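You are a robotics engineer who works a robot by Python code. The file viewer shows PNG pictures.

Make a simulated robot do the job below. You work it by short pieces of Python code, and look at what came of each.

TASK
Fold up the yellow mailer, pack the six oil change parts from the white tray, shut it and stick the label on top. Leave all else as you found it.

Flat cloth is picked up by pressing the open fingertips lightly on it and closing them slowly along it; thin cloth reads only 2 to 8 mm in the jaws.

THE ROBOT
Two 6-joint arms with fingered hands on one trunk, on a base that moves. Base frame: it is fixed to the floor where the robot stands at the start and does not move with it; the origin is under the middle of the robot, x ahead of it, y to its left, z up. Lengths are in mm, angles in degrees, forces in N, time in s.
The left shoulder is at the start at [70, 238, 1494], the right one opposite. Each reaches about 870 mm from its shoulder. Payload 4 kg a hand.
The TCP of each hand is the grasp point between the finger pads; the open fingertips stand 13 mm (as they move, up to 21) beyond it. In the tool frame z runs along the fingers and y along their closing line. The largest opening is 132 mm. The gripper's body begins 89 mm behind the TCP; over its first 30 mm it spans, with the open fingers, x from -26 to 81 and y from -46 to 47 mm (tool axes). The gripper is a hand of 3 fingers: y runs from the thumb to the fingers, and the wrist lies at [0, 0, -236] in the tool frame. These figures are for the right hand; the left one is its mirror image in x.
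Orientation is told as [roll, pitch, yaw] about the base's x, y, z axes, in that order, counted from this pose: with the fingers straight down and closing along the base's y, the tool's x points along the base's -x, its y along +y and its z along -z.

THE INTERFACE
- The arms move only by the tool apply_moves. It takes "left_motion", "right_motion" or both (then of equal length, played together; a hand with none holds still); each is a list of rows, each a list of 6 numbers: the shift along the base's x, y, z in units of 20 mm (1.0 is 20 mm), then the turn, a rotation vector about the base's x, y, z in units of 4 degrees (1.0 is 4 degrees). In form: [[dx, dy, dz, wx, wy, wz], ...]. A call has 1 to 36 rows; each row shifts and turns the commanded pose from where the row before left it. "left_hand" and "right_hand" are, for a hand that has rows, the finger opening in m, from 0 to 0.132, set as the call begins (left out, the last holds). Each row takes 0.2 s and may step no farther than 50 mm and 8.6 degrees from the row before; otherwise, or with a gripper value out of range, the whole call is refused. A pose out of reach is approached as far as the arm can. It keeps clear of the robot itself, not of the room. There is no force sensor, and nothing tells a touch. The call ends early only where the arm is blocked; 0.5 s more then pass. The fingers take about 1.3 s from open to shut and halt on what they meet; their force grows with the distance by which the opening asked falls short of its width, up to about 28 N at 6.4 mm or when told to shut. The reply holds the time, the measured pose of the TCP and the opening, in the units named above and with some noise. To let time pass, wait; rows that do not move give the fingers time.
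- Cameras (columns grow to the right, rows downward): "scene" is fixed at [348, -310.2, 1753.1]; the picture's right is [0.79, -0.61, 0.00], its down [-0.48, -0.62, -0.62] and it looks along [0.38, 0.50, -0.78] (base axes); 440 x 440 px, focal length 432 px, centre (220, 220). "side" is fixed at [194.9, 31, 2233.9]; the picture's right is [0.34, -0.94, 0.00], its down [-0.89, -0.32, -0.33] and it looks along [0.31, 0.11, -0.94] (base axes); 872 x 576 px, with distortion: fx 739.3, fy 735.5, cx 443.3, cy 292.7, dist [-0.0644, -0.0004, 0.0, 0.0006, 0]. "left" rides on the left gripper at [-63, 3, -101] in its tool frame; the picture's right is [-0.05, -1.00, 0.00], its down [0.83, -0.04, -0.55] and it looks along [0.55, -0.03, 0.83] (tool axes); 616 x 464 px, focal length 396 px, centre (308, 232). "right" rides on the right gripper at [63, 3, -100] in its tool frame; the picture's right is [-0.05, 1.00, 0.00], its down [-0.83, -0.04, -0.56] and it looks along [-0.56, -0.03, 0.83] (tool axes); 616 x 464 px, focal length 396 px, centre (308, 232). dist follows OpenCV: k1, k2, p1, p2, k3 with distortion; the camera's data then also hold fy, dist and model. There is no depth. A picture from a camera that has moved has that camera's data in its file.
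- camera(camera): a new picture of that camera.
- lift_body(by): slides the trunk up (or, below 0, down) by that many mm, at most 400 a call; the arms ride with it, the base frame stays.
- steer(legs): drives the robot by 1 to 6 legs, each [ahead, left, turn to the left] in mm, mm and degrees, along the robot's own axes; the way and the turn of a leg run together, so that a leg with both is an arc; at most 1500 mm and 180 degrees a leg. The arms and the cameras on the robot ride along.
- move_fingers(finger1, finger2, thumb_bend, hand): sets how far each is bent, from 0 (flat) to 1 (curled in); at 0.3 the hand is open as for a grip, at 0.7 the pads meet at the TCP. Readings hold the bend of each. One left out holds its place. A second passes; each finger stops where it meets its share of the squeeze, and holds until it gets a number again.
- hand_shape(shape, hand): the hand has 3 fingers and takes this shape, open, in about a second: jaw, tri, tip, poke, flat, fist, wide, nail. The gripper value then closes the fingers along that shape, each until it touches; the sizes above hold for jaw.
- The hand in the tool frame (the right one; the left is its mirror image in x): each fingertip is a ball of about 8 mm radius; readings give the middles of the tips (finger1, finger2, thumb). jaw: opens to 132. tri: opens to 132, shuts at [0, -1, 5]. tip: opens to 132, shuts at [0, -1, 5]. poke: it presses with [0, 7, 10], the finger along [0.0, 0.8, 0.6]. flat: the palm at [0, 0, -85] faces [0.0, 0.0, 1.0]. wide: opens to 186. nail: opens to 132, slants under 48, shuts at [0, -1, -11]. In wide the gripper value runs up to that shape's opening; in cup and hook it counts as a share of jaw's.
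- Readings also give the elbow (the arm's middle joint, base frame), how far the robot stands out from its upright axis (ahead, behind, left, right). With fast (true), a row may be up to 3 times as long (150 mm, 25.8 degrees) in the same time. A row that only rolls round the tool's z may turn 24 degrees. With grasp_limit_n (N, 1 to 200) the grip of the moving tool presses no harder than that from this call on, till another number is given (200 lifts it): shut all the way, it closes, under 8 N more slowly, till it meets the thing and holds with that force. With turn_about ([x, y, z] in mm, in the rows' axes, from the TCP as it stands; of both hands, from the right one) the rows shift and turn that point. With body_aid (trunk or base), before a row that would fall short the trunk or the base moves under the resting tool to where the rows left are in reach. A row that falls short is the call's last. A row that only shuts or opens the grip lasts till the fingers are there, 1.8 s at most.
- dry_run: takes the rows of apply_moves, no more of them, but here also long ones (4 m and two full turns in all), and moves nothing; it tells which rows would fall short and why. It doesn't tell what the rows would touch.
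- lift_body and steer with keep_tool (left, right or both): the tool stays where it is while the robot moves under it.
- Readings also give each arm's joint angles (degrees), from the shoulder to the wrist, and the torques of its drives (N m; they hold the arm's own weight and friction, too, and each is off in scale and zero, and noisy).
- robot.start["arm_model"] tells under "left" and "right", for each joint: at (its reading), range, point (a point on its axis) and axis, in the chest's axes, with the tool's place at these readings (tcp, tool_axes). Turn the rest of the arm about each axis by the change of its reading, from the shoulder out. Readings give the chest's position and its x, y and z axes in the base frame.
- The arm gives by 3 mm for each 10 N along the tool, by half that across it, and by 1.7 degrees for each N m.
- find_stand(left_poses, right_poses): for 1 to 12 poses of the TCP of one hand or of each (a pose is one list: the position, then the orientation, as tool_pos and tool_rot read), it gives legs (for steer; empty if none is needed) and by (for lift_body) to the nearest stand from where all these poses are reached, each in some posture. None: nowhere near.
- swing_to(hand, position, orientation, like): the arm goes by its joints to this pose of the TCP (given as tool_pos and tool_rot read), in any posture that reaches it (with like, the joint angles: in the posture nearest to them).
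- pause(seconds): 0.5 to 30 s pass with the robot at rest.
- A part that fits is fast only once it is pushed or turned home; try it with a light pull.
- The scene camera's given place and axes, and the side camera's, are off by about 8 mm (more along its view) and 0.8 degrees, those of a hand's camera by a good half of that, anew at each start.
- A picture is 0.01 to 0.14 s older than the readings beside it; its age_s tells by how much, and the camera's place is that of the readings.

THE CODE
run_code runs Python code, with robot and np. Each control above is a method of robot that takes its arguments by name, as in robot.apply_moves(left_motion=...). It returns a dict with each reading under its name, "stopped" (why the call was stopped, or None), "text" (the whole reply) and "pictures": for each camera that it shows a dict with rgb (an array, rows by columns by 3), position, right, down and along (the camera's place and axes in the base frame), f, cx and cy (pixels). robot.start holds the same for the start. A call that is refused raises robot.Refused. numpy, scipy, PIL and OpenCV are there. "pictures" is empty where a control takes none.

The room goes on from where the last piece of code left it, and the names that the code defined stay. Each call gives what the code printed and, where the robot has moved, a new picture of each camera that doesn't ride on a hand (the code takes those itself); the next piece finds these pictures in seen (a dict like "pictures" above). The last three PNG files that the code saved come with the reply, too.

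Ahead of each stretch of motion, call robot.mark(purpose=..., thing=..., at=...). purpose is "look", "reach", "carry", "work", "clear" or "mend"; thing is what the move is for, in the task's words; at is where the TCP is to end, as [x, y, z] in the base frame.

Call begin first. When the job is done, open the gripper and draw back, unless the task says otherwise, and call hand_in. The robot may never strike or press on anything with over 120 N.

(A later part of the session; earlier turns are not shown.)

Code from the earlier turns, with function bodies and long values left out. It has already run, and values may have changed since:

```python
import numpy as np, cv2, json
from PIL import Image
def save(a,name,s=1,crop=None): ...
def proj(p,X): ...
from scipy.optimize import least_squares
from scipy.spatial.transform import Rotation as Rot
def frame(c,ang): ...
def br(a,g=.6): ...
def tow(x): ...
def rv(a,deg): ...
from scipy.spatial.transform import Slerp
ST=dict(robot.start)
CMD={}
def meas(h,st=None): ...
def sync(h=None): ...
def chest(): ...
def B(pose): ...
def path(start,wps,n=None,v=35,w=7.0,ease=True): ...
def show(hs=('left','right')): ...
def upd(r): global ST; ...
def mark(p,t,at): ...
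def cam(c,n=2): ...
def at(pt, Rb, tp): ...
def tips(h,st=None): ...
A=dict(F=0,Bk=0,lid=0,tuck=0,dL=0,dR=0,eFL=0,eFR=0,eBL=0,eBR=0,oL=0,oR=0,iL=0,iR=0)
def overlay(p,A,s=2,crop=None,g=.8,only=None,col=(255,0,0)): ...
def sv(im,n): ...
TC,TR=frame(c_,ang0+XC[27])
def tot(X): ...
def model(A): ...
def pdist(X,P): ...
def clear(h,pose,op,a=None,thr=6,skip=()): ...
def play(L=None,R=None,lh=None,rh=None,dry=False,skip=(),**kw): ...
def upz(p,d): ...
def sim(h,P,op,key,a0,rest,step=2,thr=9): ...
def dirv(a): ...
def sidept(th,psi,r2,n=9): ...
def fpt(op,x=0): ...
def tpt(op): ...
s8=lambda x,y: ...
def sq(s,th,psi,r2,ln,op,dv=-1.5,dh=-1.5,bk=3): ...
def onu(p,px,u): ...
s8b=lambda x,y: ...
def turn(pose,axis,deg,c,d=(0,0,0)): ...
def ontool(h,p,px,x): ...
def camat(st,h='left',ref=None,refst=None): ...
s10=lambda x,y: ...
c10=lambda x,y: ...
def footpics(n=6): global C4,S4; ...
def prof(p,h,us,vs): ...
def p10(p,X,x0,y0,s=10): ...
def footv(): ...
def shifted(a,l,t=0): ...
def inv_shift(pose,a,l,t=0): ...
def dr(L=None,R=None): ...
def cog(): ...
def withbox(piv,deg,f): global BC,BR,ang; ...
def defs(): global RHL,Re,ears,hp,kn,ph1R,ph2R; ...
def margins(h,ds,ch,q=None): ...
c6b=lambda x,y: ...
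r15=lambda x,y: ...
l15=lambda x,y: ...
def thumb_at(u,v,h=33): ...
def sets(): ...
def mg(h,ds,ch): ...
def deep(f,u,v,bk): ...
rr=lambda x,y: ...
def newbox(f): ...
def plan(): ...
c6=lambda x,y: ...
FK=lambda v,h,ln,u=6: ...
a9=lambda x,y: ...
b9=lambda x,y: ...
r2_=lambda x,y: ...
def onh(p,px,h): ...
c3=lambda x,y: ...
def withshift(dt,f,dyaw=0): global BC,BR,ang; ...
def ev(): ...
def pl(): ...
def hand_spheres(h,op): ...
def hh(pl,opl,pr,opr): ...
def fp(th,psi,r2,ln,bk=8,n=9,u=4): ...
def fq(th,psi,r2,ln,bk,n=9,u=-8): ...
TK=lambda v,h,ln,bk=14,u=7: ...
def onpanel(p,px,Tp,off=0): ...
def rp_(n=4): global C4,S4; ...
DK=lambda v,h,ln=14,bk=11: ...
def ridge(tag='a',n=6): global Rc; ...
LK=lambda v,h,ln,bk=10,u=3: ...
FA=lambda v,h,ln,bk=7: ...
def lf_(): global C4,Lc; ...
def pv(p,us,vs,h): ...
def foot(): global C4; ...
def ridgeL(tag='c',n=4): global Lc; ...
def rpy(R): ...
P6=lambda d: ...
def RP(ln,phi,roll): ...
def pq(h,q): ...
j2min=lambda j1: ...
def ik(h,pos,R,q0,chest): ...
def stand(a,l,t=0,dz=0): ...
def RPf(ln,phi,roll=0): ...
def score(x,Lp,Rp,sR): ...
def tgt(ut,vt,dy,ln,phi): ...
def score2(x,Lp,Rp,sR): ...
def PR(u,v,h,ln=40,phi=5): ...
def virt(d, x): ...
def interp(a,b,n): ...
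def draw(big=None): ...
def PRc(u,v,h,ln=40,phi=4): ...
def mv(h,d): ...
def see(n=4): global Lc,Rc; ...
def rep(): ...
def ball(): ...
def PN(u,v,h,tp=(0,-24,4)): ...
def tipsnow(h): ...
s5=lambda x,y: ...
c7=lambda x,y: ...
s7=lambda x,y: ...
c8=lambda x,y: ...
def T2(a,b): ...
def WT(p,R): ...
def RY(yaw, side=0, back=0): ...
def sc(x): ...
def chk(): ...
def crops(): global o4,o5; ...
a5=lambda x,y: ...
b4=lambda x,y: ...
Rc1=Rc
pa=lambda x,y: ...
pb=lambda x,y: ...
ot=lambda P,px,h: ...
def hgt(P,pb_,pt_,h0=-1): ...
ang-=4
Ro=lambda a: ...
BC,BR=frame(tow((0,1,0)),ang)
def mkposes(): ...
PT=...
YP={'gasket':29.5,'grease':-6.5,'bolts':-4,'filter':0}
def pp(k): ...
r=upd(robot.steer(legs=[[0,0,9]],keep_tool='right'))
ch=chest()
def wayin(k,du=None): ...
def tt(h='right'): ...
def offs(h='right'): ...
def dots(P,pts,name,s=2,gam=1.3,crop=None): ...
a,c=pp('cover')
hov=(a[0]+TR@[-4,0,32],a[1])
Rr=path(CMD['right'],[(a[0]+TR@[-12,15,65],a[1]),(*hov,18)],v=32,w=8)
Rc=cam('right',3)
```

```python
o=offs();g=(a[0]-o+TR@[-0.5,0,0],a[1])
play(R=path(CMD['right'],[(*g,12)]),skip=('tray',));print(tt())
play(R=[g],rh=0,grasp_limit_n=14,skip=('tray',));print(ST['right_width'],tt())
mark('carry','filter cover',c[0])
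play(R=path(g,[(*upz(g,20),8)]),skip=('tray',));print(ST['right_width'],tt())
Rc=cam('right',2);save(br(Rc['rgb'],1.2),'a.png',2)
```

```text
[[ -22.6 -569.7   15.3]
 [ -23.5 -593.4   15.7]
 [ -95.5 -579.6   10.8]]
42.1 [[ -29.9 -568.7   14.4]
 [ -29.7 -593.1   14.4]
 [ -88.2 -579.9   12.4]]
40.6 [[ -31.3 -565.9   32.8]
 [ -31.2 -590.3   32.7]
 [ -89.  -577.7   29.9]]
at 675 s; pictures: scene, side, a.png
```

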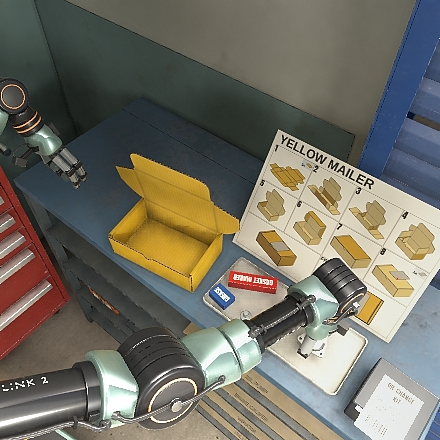

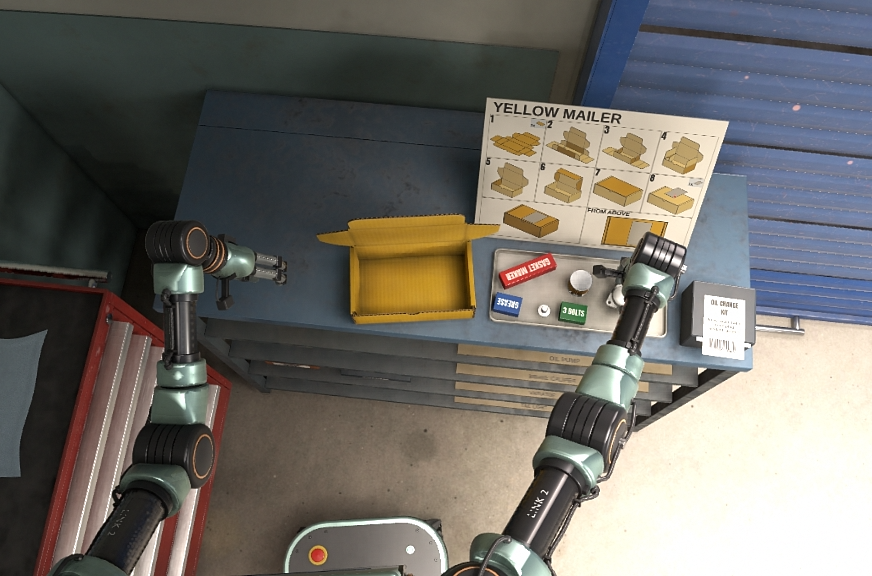

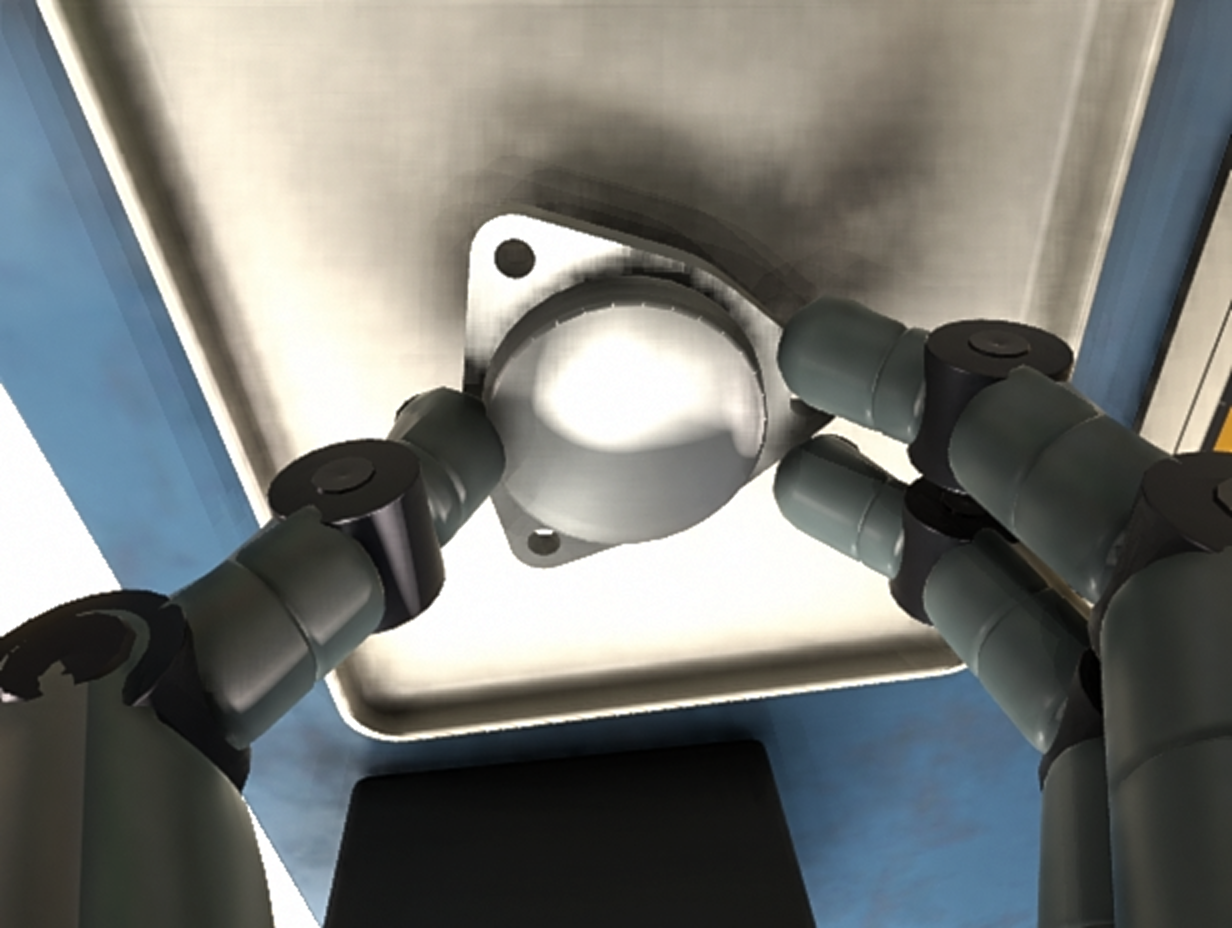

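```python
def coverpose(P,px):
    H=np.array([[-14.6,25.3,5],[-14.6,-25.3,5],[29.2,0,5]])
    tp=tt().mean(0)
    def f(x):
        R=Rot.from_rotvec(x[3:]).as_matrix();X=TC+(H@R.T+x[:3])@TR.T;return np.r_[(proj(P,X)-px).ravel(),x[3:5]*10]
    o=least_squares(f,np.r_[tp[0]-5,tp[1],tp[2]-13,0,0,0]);return o.x[:3].round(1),np.degrees(o.x[3:]).round(1),o.fun.round(1)
print(coverpose(Rc,np.array([(514,258),(544,541),(808,409)])/2-.25),tt())
def carry(k,hz=None):
    a,c=pp(k);wi=wayin(k)[::-1];top=wi[0]
    up=(CMD['right'][0]*.75+top[0]*.25,None);z=top[0][2];p=up[0].copy();p[2]=z-18
    Rm=Slerp([0,1],Rot.from_matrix([CMD['right'][1],top[1]]))
    p2=CMD['right'][0]*.45+top[0]*.55;p2[2]=z+2;p2=p2+BR@[-14,0,0];p=p+BR@[-10,0,0]
    return [(p,Rm(.25).as_matrix()),(p2,Rm(.6).as_matrix()),top,(*wi[1],22),(*wi[2],18)]
Rr=path(CMD['right'],carry('cover'),v=36,w=8);print(len(Rr),margins('right',Rr,chest()),[(i,c_) for i,d in enumerate(Rr) for c_ in clear('right',d,42,thr=18)])
```

```text
(array([ -61.7, -576.3,   18.5]), array([-1.1, -5.5, -2.4]), array([ 0.1,  0.2, -0.2,  0. ,  0.1, -0.2, -0.2, -1. ])) [[ -31.3 -565.9   32.8]
 [ -31.2 -590.3   32.7]
 [ -89.  -577.7   29.9]]
17 [np.float64(29.5), np.float64(23.3), np.float64(18.3), np.float64(14.2), np.float64(12.0), np.float64(9.9), np.float64(7.9), np.float64(6.0), np.float64(4.5), np.float64(3.7), np.float64(3.2), np.float64(3.2), np.float64(3.5), np.float64(4.7), np.float64(7.7), np.float64(10.5), np.float64(11.8)] [(16, 'tuck:wrist 17')]
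at 675 s; pictures: none, as the robot has not moved
```

```python
PT['cover']=((-59.3,-578.5,11),(-1,0,4.5),(-20,-26,13.3),(90,-1.5,1),42);a,c=pp('cover')
Rr=path(CMD['right'],carry('cover')[:-1]+[(*upz(c,22),16)],v=36,w=8)
play(R=Rr,skip=('tray',));print(ST['right_width'],tips('right'),BR.T@offs())
Rc=cam('right',2);sv(overlay(Rc,A,2),'a.png')
```

```text
40.5 [[-30.4   0.7  36.7]
 [ -6.    1.1  37. ]
 [-18.4 -55.9  37.4]] [ 1.6 -2.1  1.7]
at 680 s; pictures: scene, side, a.png
```

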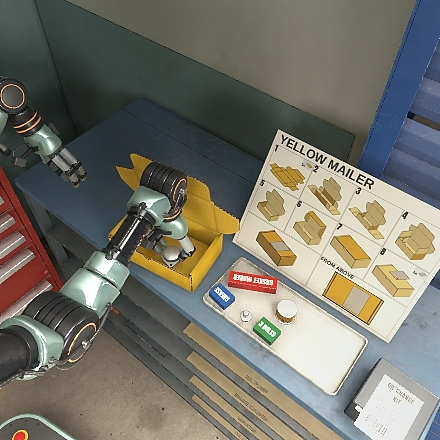

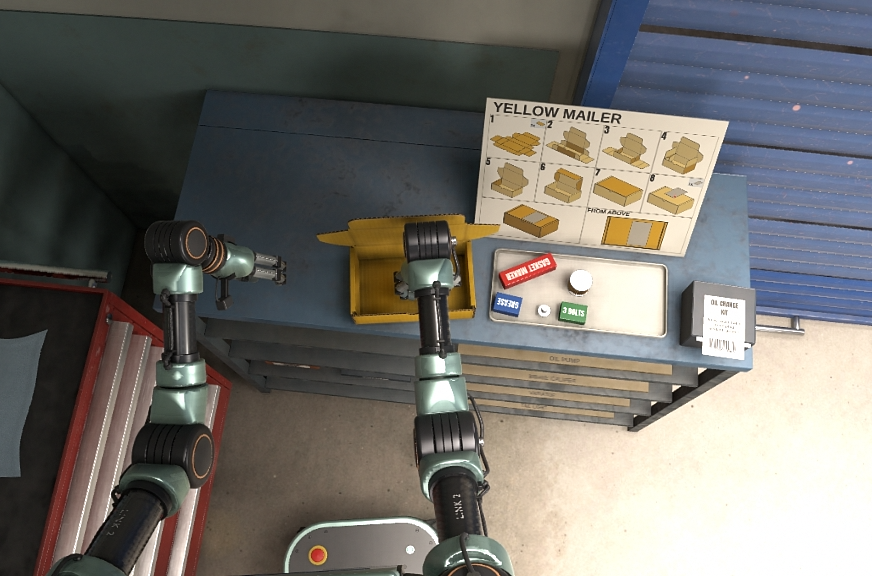

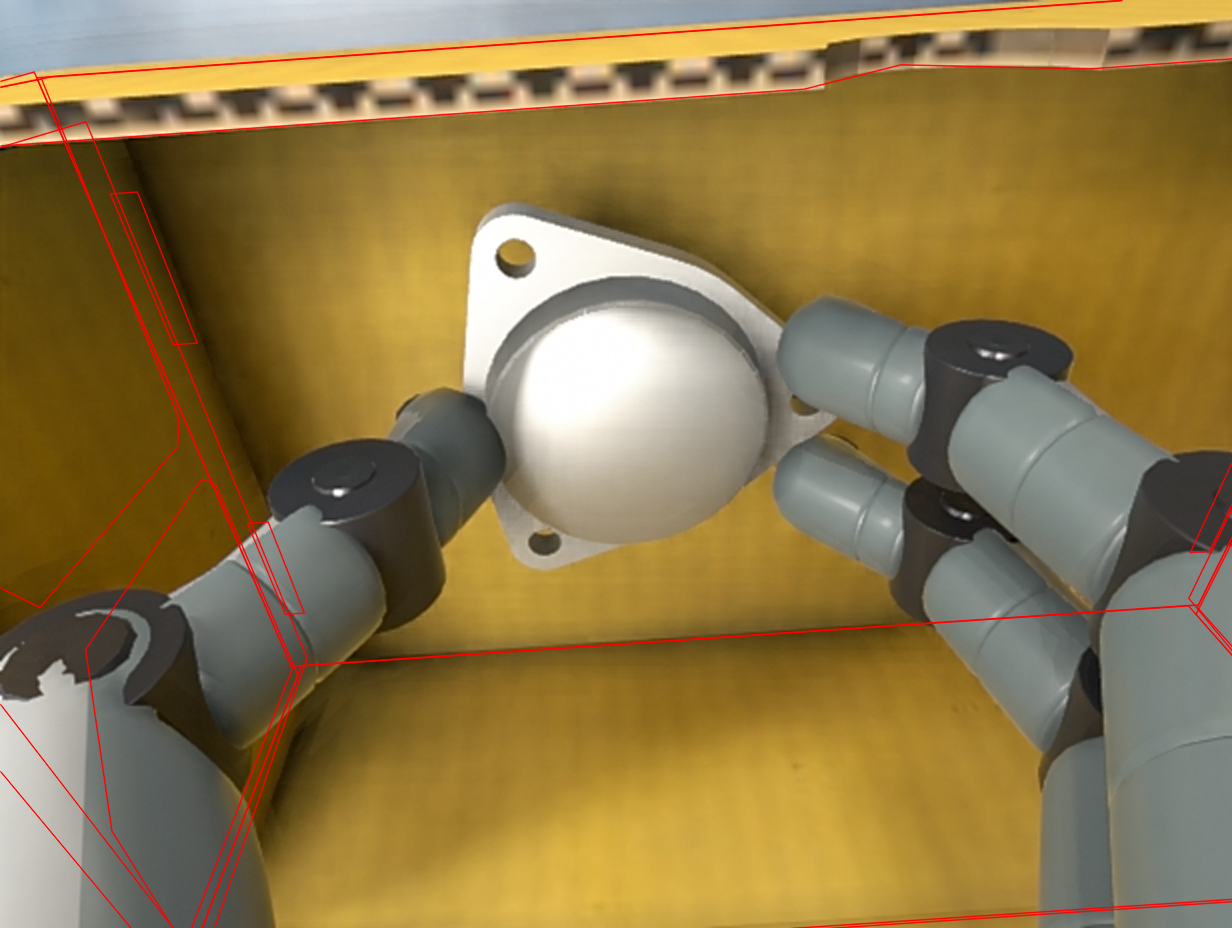

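```python
BC,BR=frame(tow((0,2.2,0)),ang);a,c=pp('cover')
def setdown(k,dz=0):
    a,c=pp(k);g=(c[0]-offs()+[0,0,dz],c[1])
    play(R=path(CMD['right'],[(*g,9)]));print('down',tips('right').round(1),BR.T@offs())
def leave(k,nxt,opn,op2):
    wi=wayin(k);o=CMD['right'][0]-wi[0][0];wi=[(p+o,R) for p,R in wi]
    mark('clear',NM[k],wi[-1][0])
    play(R=[CMD['right']]*2+path(CMD['right'],[(*wi[1],14),(*wi[2],22),(*wi[3],28),(*wi[4],30)]),rh=opn)
    if nxt:
        a,c=pp(nxt);mark('reach',NM[nxt],a[0]);Rm=Slerp([0,1],Rot.from_matrix([CMD['right'][1],a[1]]))
        p=CMD['right'][0]*.35+a[0]*.65+TR@[-14,0,0];p[2]=CMD['right'][0][2]-4
        Rr=path(CMD['right'],[(p,Rm(.7).as_matrix()),(a[0]+TR@[-8,0,66],a[1]),(a[0]+TR@[-3,0,30],a[1],18)],v=34,w=8)
        bad=[(i,c_) for i,d in enumerate(Rr) for c_ in clear('right',d,op2,thr=6)];print(bad)
        if not bad:play(R=Rr,rh=op2,skip=('tray',))
NM={'cover':'filter cover','gasket':'gasket maker','grease':'grease','bolts':'3 bolts','plug':'drain plug','filter':'oil filter'}
setdown('cover',-0.5)
leave('cover','gasket',52,42)
print(tt(),TR.T@offs());Rc=cam('right',3)
def boxpts(c,l,w,yaw,h):
    R=rv((0,0,1),yaw);return [np.r_[c,h]+R@[i*l/2,j*w/2,0] for i in(1,-1) for j in(1,-1)]
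dots(Rc,boxpts((-24,-392),109.5,27.5,-60.5,22),'a.png',gam=1)
```

```text
down [[-31.7   5.7  13.5]
 [ -7.7   4.5  13.9]
 [-18.9 -52.1  13.4]] [1.8 0.8 2.8]
[(7, 'dR:B1 5')]
[[-111.6 -167.8  103.8]
 [ -88.3 -163.3  103.6]
 [ -88.9 -233.8  102.7]] [0.8 0.9 2. ]
at 684 s; pictures: scene, side, a.png
```

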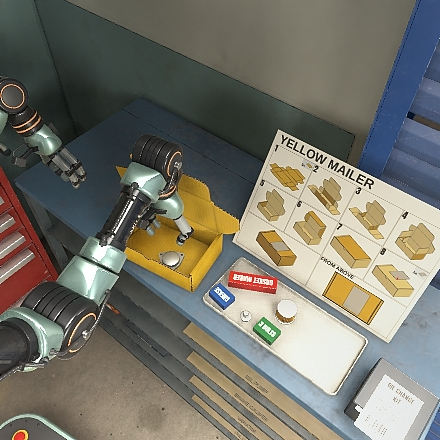

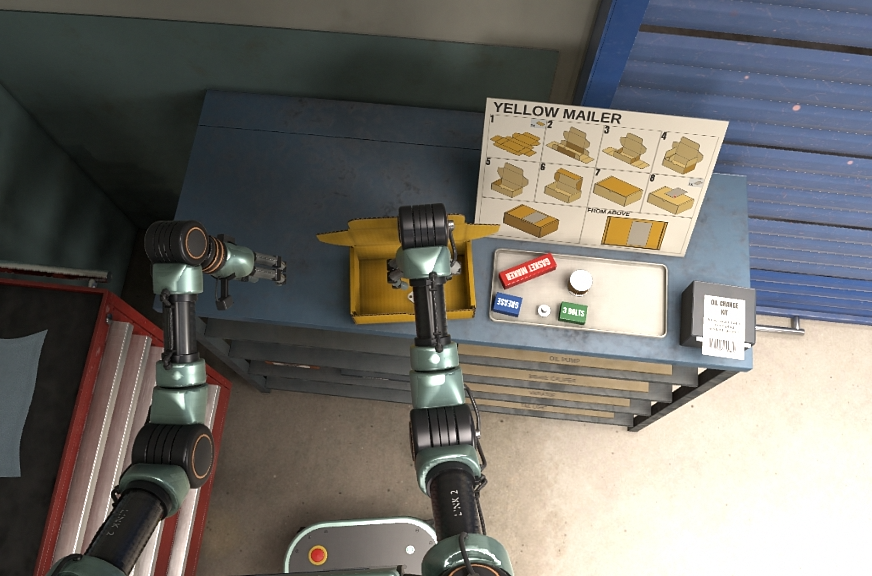

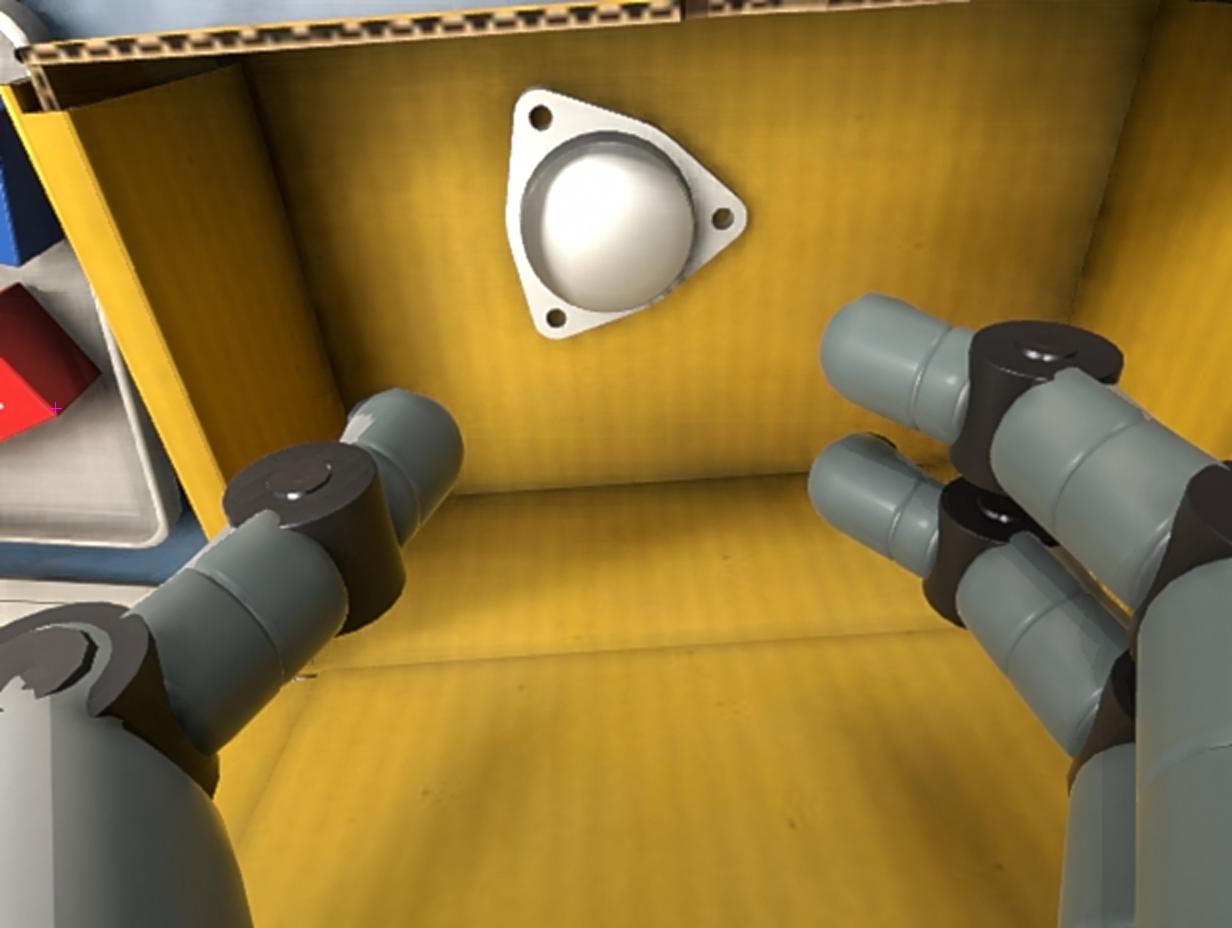

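```python
hb=lambda x,y,h:onh(Rc,(x/2-.25,y/2-.25),h).round(1)
print('holes',hb(540,117,5),hb(556,318,5),hb(721,218,5),'foot R',hb(243,65,0),hb(340,400,0),'foot L',hb(1150,40,0),hb(1080,290,0),'back',hb(470,494,0),hb(800,473,0),'ridge R',hb(66,113,70),hb(215,470,70),hb(8,88,70),'front top',hb(40,57,69),hb(660,15,69))
def goto(nxt,op2,back=34):
    a,c=pp(nxt);mark('reach',NM[nxt],a[0]);Rm=Slerp([0,1],Rot.from_matrix([CMD['right'][1],a[1]]))
    p=CMD['right'][0]*.22+a[0]*.78+TR@[-back,0,0];p[2]=CMD['right'][0][2]-8
    Rr=path(CMD['right'],[(p,Rm(.78).as_matrix()),(a[0]+TR@[-9,-3,58],a[1]),(a[0]+TR@[-3,0,30],a[1],18)],v=34,w=8)
    bad=[(i,c_) for i,d in enumerate(Rr) for c_ in clear('right',d,op2,thr=10)];print(bad)
    if not bad:play(R=Rr,rh=op2,skip=('tray',))
    print(tt().round(1),TR.T@offs())
goto('gasket',42);Rc=cam('right',3)
dots(Rc,boxpts((-24,-392),109.5,27.5,-60.5,22),'a.png',gam=1)
```

```text
holes [-47.1 -37.9   5. ] [  3.4 -39.4   5. ] [-20.5   4.8   5. ] foot R [ -61.6 -104.4    0. ] [  26.4 -104.9    0. ] foot L [-53.4 105.1   0. ] [  8.2 105.6   0. ] back [ 63.4 -73.1   0. ] [64.2 31.9  0. ] ridge R [ -64.7 -105.8   70. ] [   2.2 -106.2   70. ] [ -68.7 -112.8   70. ] front top [ -72.3 -106.7   69. ] [-72.  -14.4  69. ]
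[]
[[  -5.6 -366.    46.5]
 [   4.9 -386.    49.3]
 [ -52.1 -405.8   46. ]] [1.4 1.2 3.7]
at 687 s; pictures: scene, side, a.png
```

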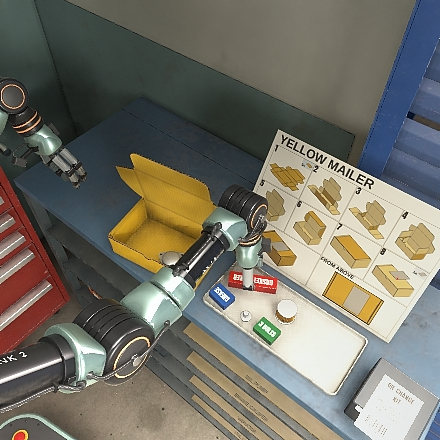

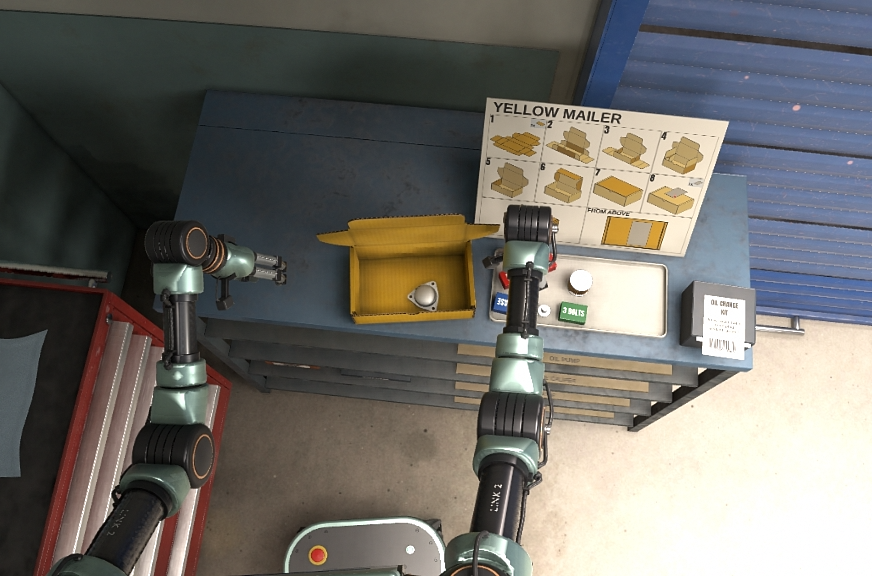

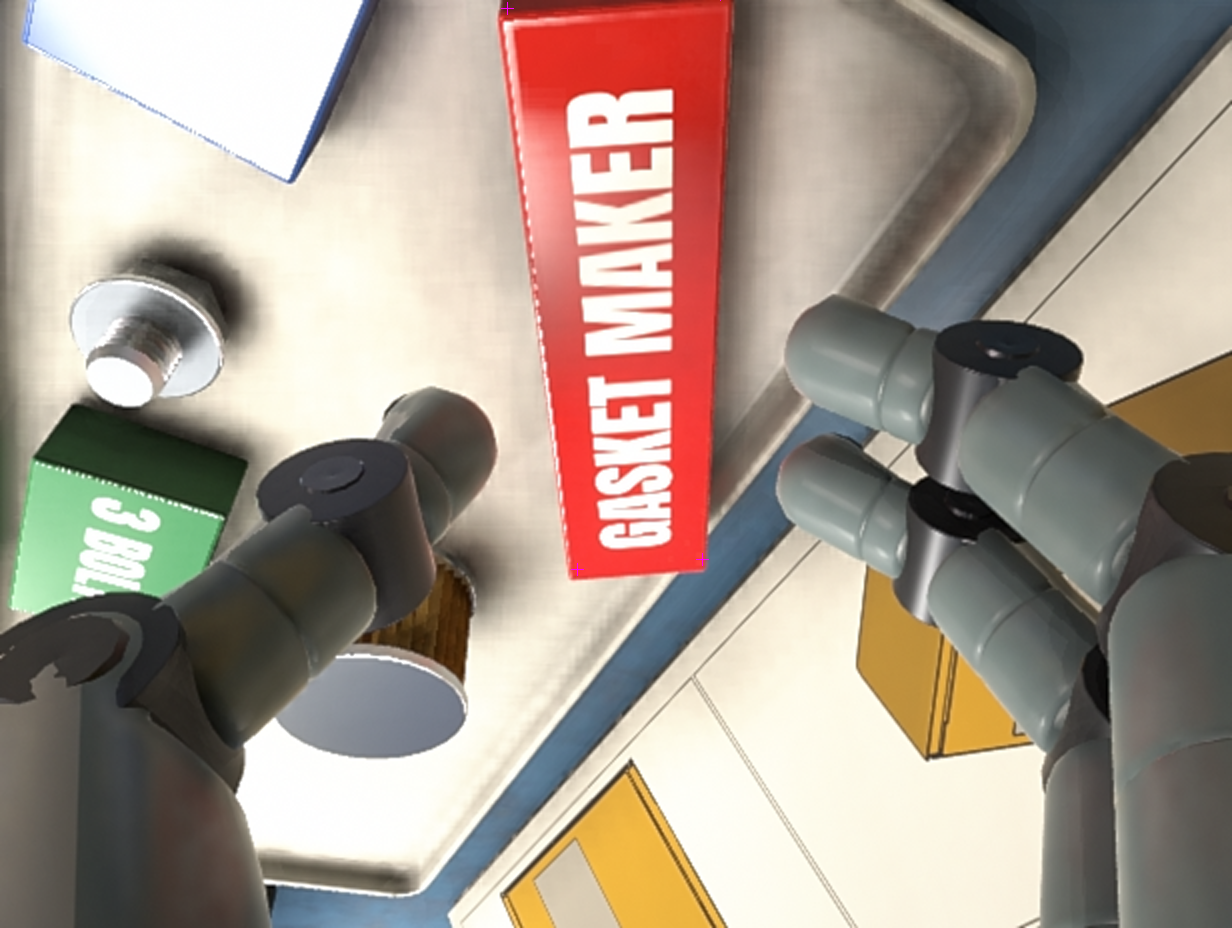

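```python
A['F']=86.3
o2=lambda x,y,h:ot(Rc,(x/2-.25,y/2-.25),h)
for h in(22,24):
    Q=np.array([o2(*p,h) for p in((503,20),(728,8),(705,571),(571,578))]);print(h,Q.mean(0).round(1),np.linalg.norm(Q[0]-Q[3]).round(1),np.linalg.norm(Q[1]-Q[0]).round(1),np.linalg.norm(Q[2]-Q[3]).round(1),np.degrees(np.arctan2(*(Q[3]+Q[2]-Q[0]-Q[1])[1::-1])))
def pick(k,lim=14):
    a,c=pp(k);g=(a[0]-offs()*[1,1,.6],a[1])
    play(R=path(CMD['right'],[(*g,12)]),skip=('tray',));print('at',tt().round(1))
    play(R=[g],rh=0,grasp_limit_n=lim,skip=('tray',));print('grip',ST['right_width'],tt().round(1))
    mark('carry',NM[k],c[0])
PT['gasket']=((-23.5,-392.5,13.5),None,(6,26,14.5),(90,-3,8),27.5)
Rr=path(upz(pp('gasket')[0],0),[(pp('gasket')[0][0]+TR@[-3,0,25],pp('gasket')[0][1])]);
pick('gasket')
a,c=pp('gasket');g=CMD['right']
play(R=path(g,[(g[0]+TR@[-3,0,24],g[1],9)]),skip=('tray',));print(ST['right_width'])
Rc=cam('right',2);save(Rc['rgb'],'a.png',2)
```

```text
22 [ -22.8 -394.2   22. ] 110.9 29.3 30.0 -60.832646337761204
24 [ -23.6 -393.    24. ] 109.0 28.8 29.5 -60.83264633776122
at [[  -3.7 -368.8   12.8]
 [   6.8 -388.7   15.6]
 [ -50.2 -408.7   12.2]]
grip 26.8 [[ -12.4 -373.2   11.8]
 [  -1.1 -394.5   15.9]
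 [ -43.3 -403.8   14.1]]
26.8
at 691 s; pictures: scene, side, a.png
```

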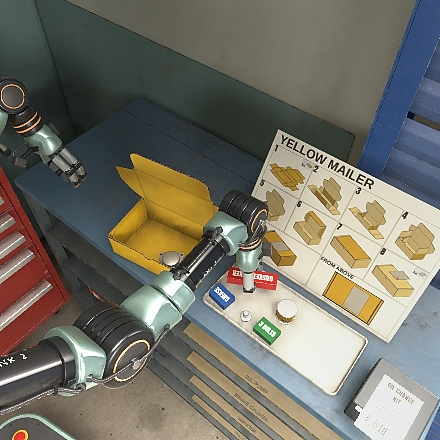

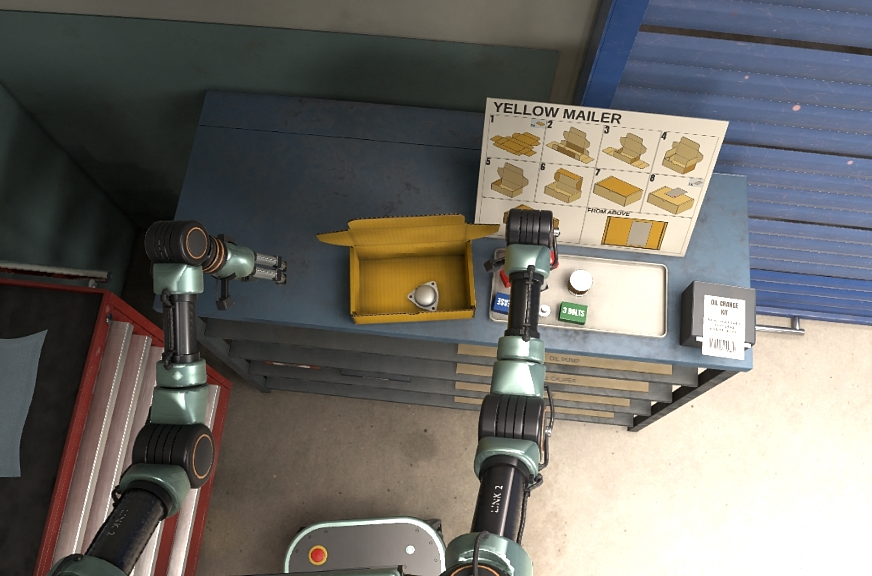

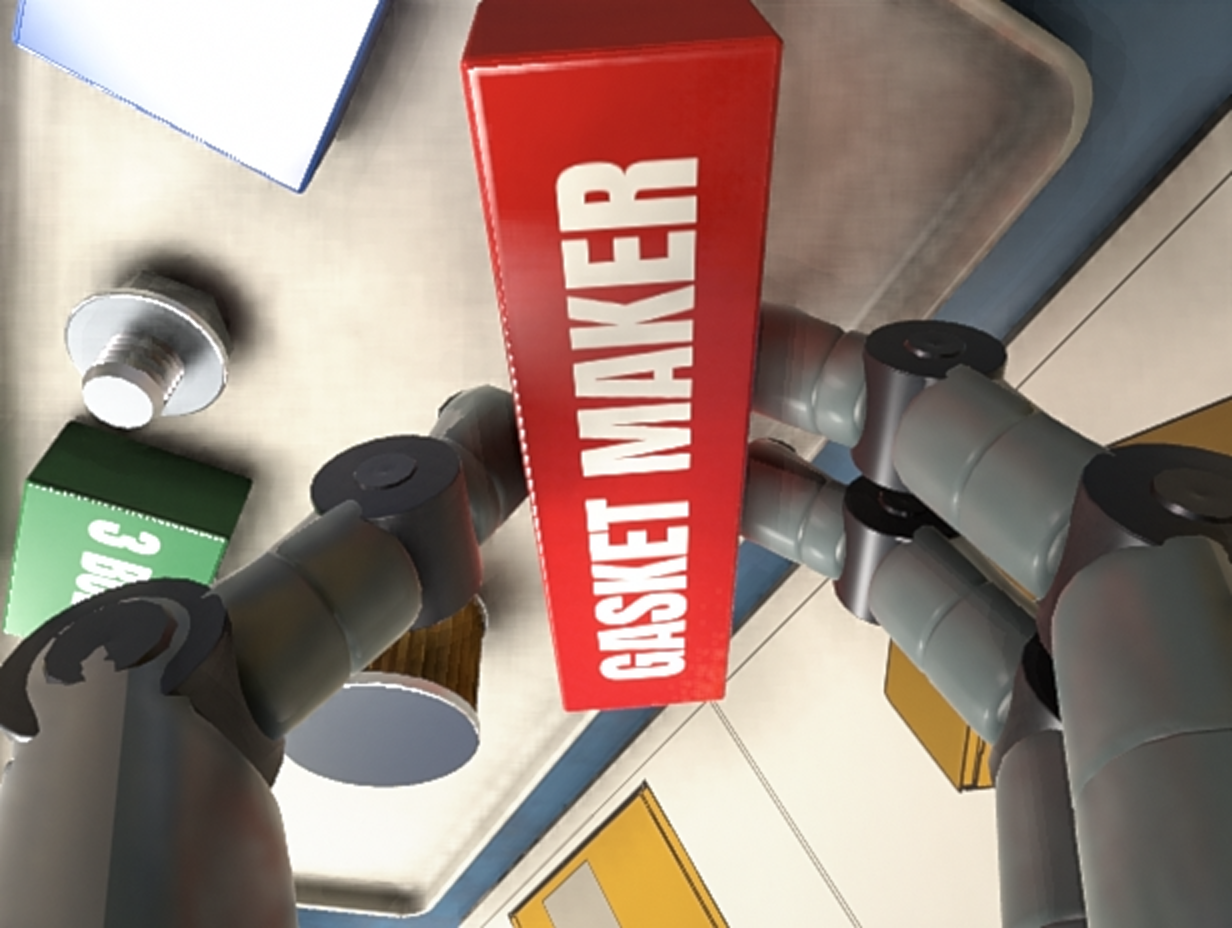

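```python
def partpts(k,l,w,hh_,yaw):
    p=PT[k][0];a,c=pp(k);R=rv((0,0,1),yaw)
    X=np.array([np.r_[p[:2],z]+R@[i*l/2,j*w/2,0] for i in np.linspace(-1,1,7) for j in(-1,0,1) for z in(-1,hh_)]);return (TC+X@TR.T-a[0])@a[1]
def pclear(pts,d,thr=5):
    p,R=B(d);X=pts@R.T+p;M,T=model(A);out=[]
    for k,P in M.items():
        if k[0] in'se' or k=='base':continue
        m=pdist(X,P-T[k][:3,2]).min()-1
        if m<thr:out.append('%s %.0f'%(k,m))
    return out
def carry(k,back=30,zend=22):
    a,c=pp(k);wi=wayin(k)[::-1];top=wi[0];z=top[0][2];s=CMD['right']
    Rm=Slerp([0,1],Rot.from_matrix([s[1],top[1]]))
    p=s[0]*.85+top[0]*.15+BR@[-back,0,0];p[2]=z-14
    p2=s[0]*.5+top[0]*.5+BR@[-back*.8,0,0];p2[2]=z+2
    h0=B(c)[0][2];last=[(*x,v) for x,v,zz in zip(wi[1:4],(24,18,14),(60,40,20)) if zz>=zend-2 and h0+zz<100]
    return [(p,Rm(.2).as_matrix()),(p2,Rm(.6).as_matrix()),top]+last
def docarry(k,pts,w,back=30,go=True):
    Rr=path(CMD['right'],carry(k,back),v=36,w=8)
    bad=[(i,c_) for i,d in enumerate(Rr) for c_ in clear('right',d,w,thr=3)+pclear(pts,d,3)];print(len(Rr),bad,min(margins('right',Rr,chest())))
    if not bad and go:
        play(R=Rr,skip=('tray',));print(ST['right_width'],tips('right').round(1),BR.T@offs())
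PT['gasket']=((-23.5,-392.5,13.5),None,(4.5,27,14.5),(90,-3,8),27.5)
gp=partpts('gasket',110,29,24,-60.7);docarry('gasket',gp,27)
Rc=cam('right',2);sv(overlay(Rc,A,2),'a.png')
```

```text
14 [] 4.8
26.8 [[-9.3 48.9 36.2]
 [14.6 49.  39.4]
 [ 2.1  7.6 37.6]] [0.1 2.9 2.4]
at 695 s; pictures: scene, side, a.png
```

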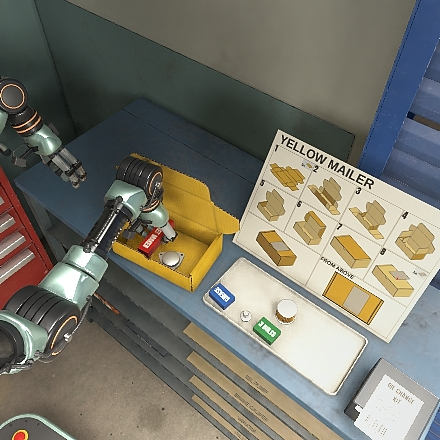

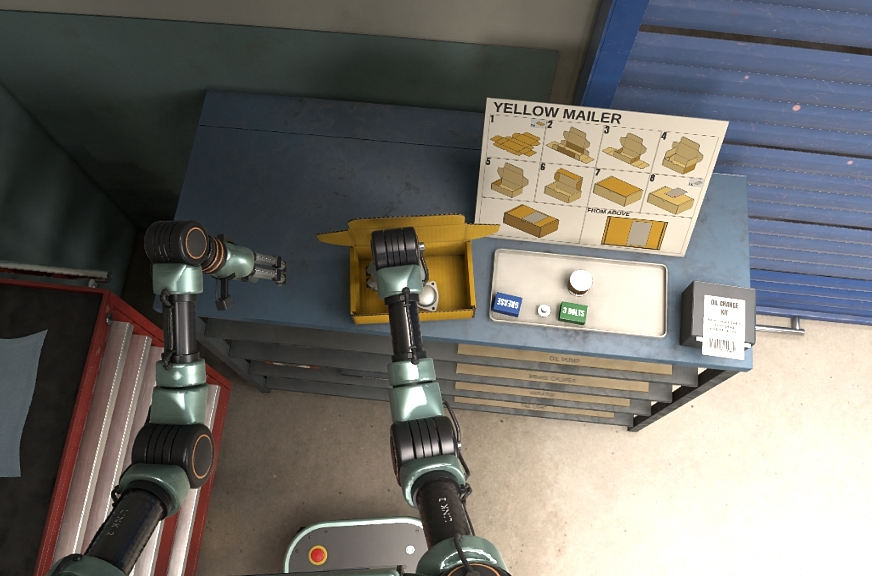

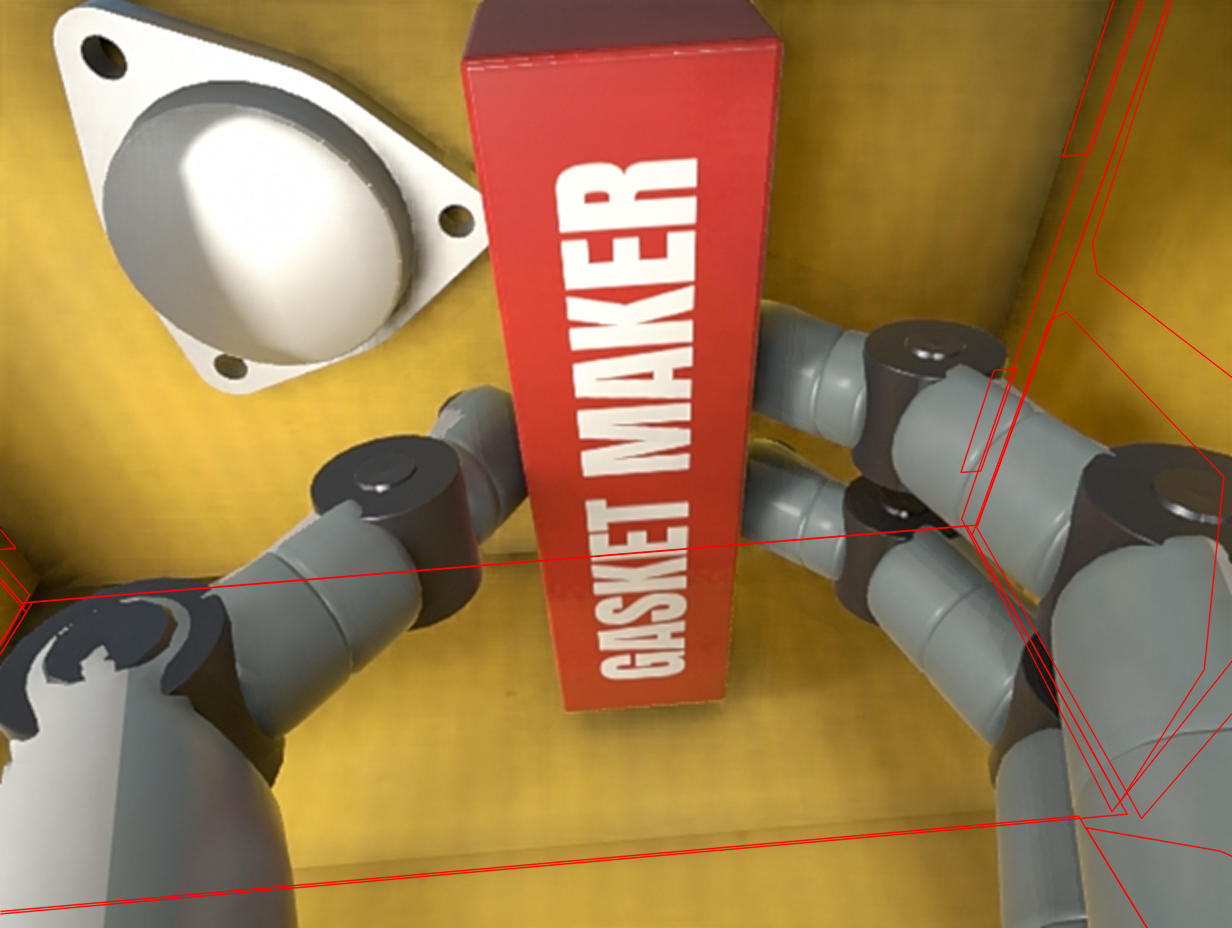

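```python
PT['gasket']=((-23.5,-392.5,13.5),None,(4.5,27.5,14.5),(90,-3,8),27.5)
PT['grease']=((-93.5,-359.3,13.5),(-6.5,-8,1),(4,69,15.5),(0,-10,7),33)
setdown('gasket',0)
leave('gasket',None,37,0)
Rg=cam('right',2);sv(overlay(Rg,A,1),'b.png')
goto('grease',45,back=4);Rc=cam('right',3)
dots(Rc,boxpts((-95.5,-359),49,33,-96.5,18.5),'a.png',gam=1)
```

```text
down [[-7.1 43.4 14. ]
 [16.8 43.5 17.2]
 [ 4.3  2.1 15.4]] [ 0.3 -0.3  2.6]
[]
[[ -61.2 -349.5   45.5]
 [ -64.1 -373.2   42.7]
 [-124.5 -354.3   45.5]] [3.7 1.4 1.2]
at 703 s; pictures: scene, side, b.png, a.png
```

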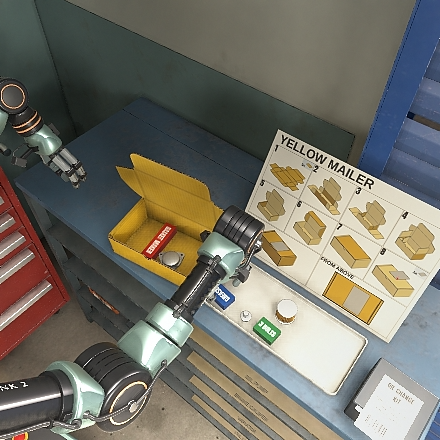

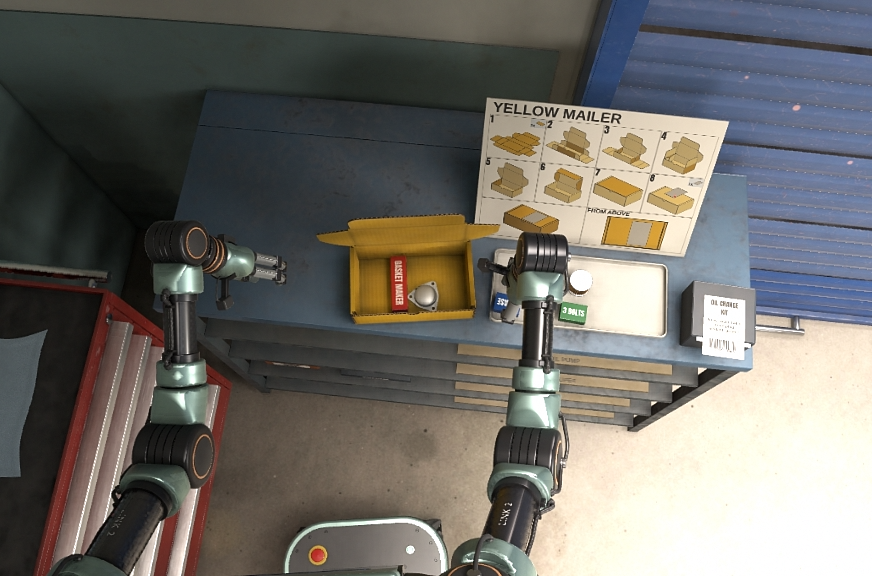

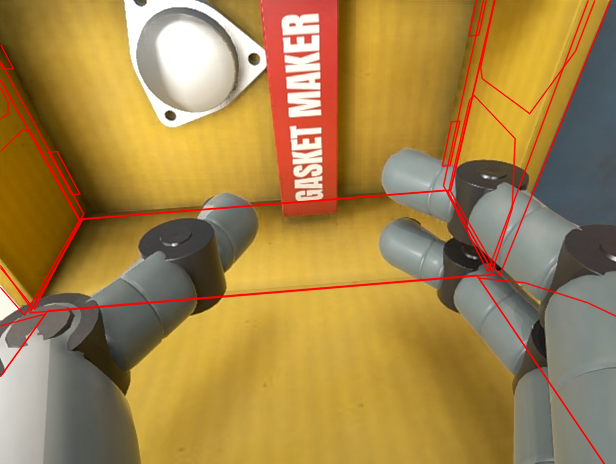

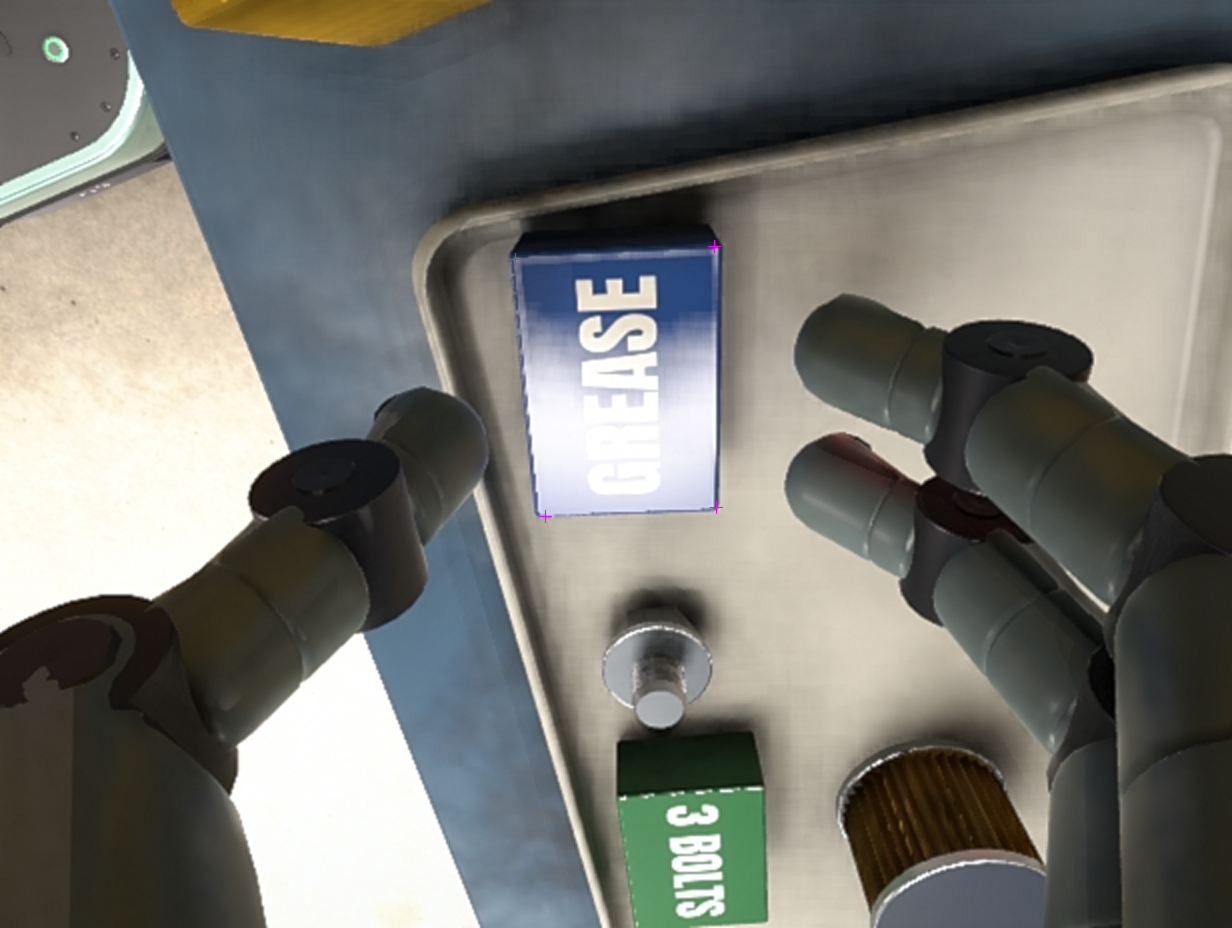

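```python
print('rim',[o2(*p,8).round(1) for p in((483,480),(541,700),(596,900))],[o2(*p,4).round(1) for p in((483,480),(541,700))],[ot(Rc1,pb(*p),h).round(1) for h in(4,8) for p in((400,375),(900,130))])
Q=np.array([o2(*p,18.5) for p in((513,256),(720,246),(718,511),(537,518))]);print(Q.round(1),Q.mean(0))
PT['grease']=((-90.5,-360,13),(-6.5,-8,1),(4,69,15),(0,-10,7),33)
a,c=pp('grease');o=offs()*[1,1,.6];g=(a[0]-o,a[1]);g1=(g[0]+TR@[-2.5,0,5],g[1])
play(R=path(CMD['right'],[(*g1,12),(*g,5)]),skip=('tray',));print('at',tt().round(1))
play(R=[g],rh=0,grasp_limit_n=14,skip=('tray',));print('grip',ST['right_width'],tt().round(1))
mark('carry','grease',c[0])
play(R=path(g,[(g[0]+TR@[0,-3,24],g[1],9)]),skip=('tray',));print(ST['right_width'])
Rc=cam('right',2);save(Rc['rgb'],'a.png',2)
```

```text
rim [array([-127.3, -376.7,    8. ]), array([-128.1, -435.2,    8. ]), array([-128.4, -506.7,    8. ])] [array([-128.4, -378.5,    4. ]), array([-129.2, -438.7,    4. ])] [array([-128.6, -469.5,    4. ]), array([-128.7, -417.9,    4. ]), array([-129.7, -468.5,    8. ]), array([-129.8, -417.9,    8. ])]
[[-109.4 -332.3   18.5]
 [ -75.4 -336.7   18.5]
 [ -81.6 -386.2   18.5]
 [-116.2 -381.6   18.5]] [ -95.6 -359.2   18.5]
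at [[ -63.3 -353.1   17.8]
 [ -66.2 -376.9   15. ]
 [-127.8 -358.5   17.1]]
grip 31.5 [[ -77.3 -351.6   18.7]
 [ -79.7 -375.1   15. ]
 [-125.8 -357.5   18.7]]
29.9
at 708 s; pictures: scene, side, a.png
```

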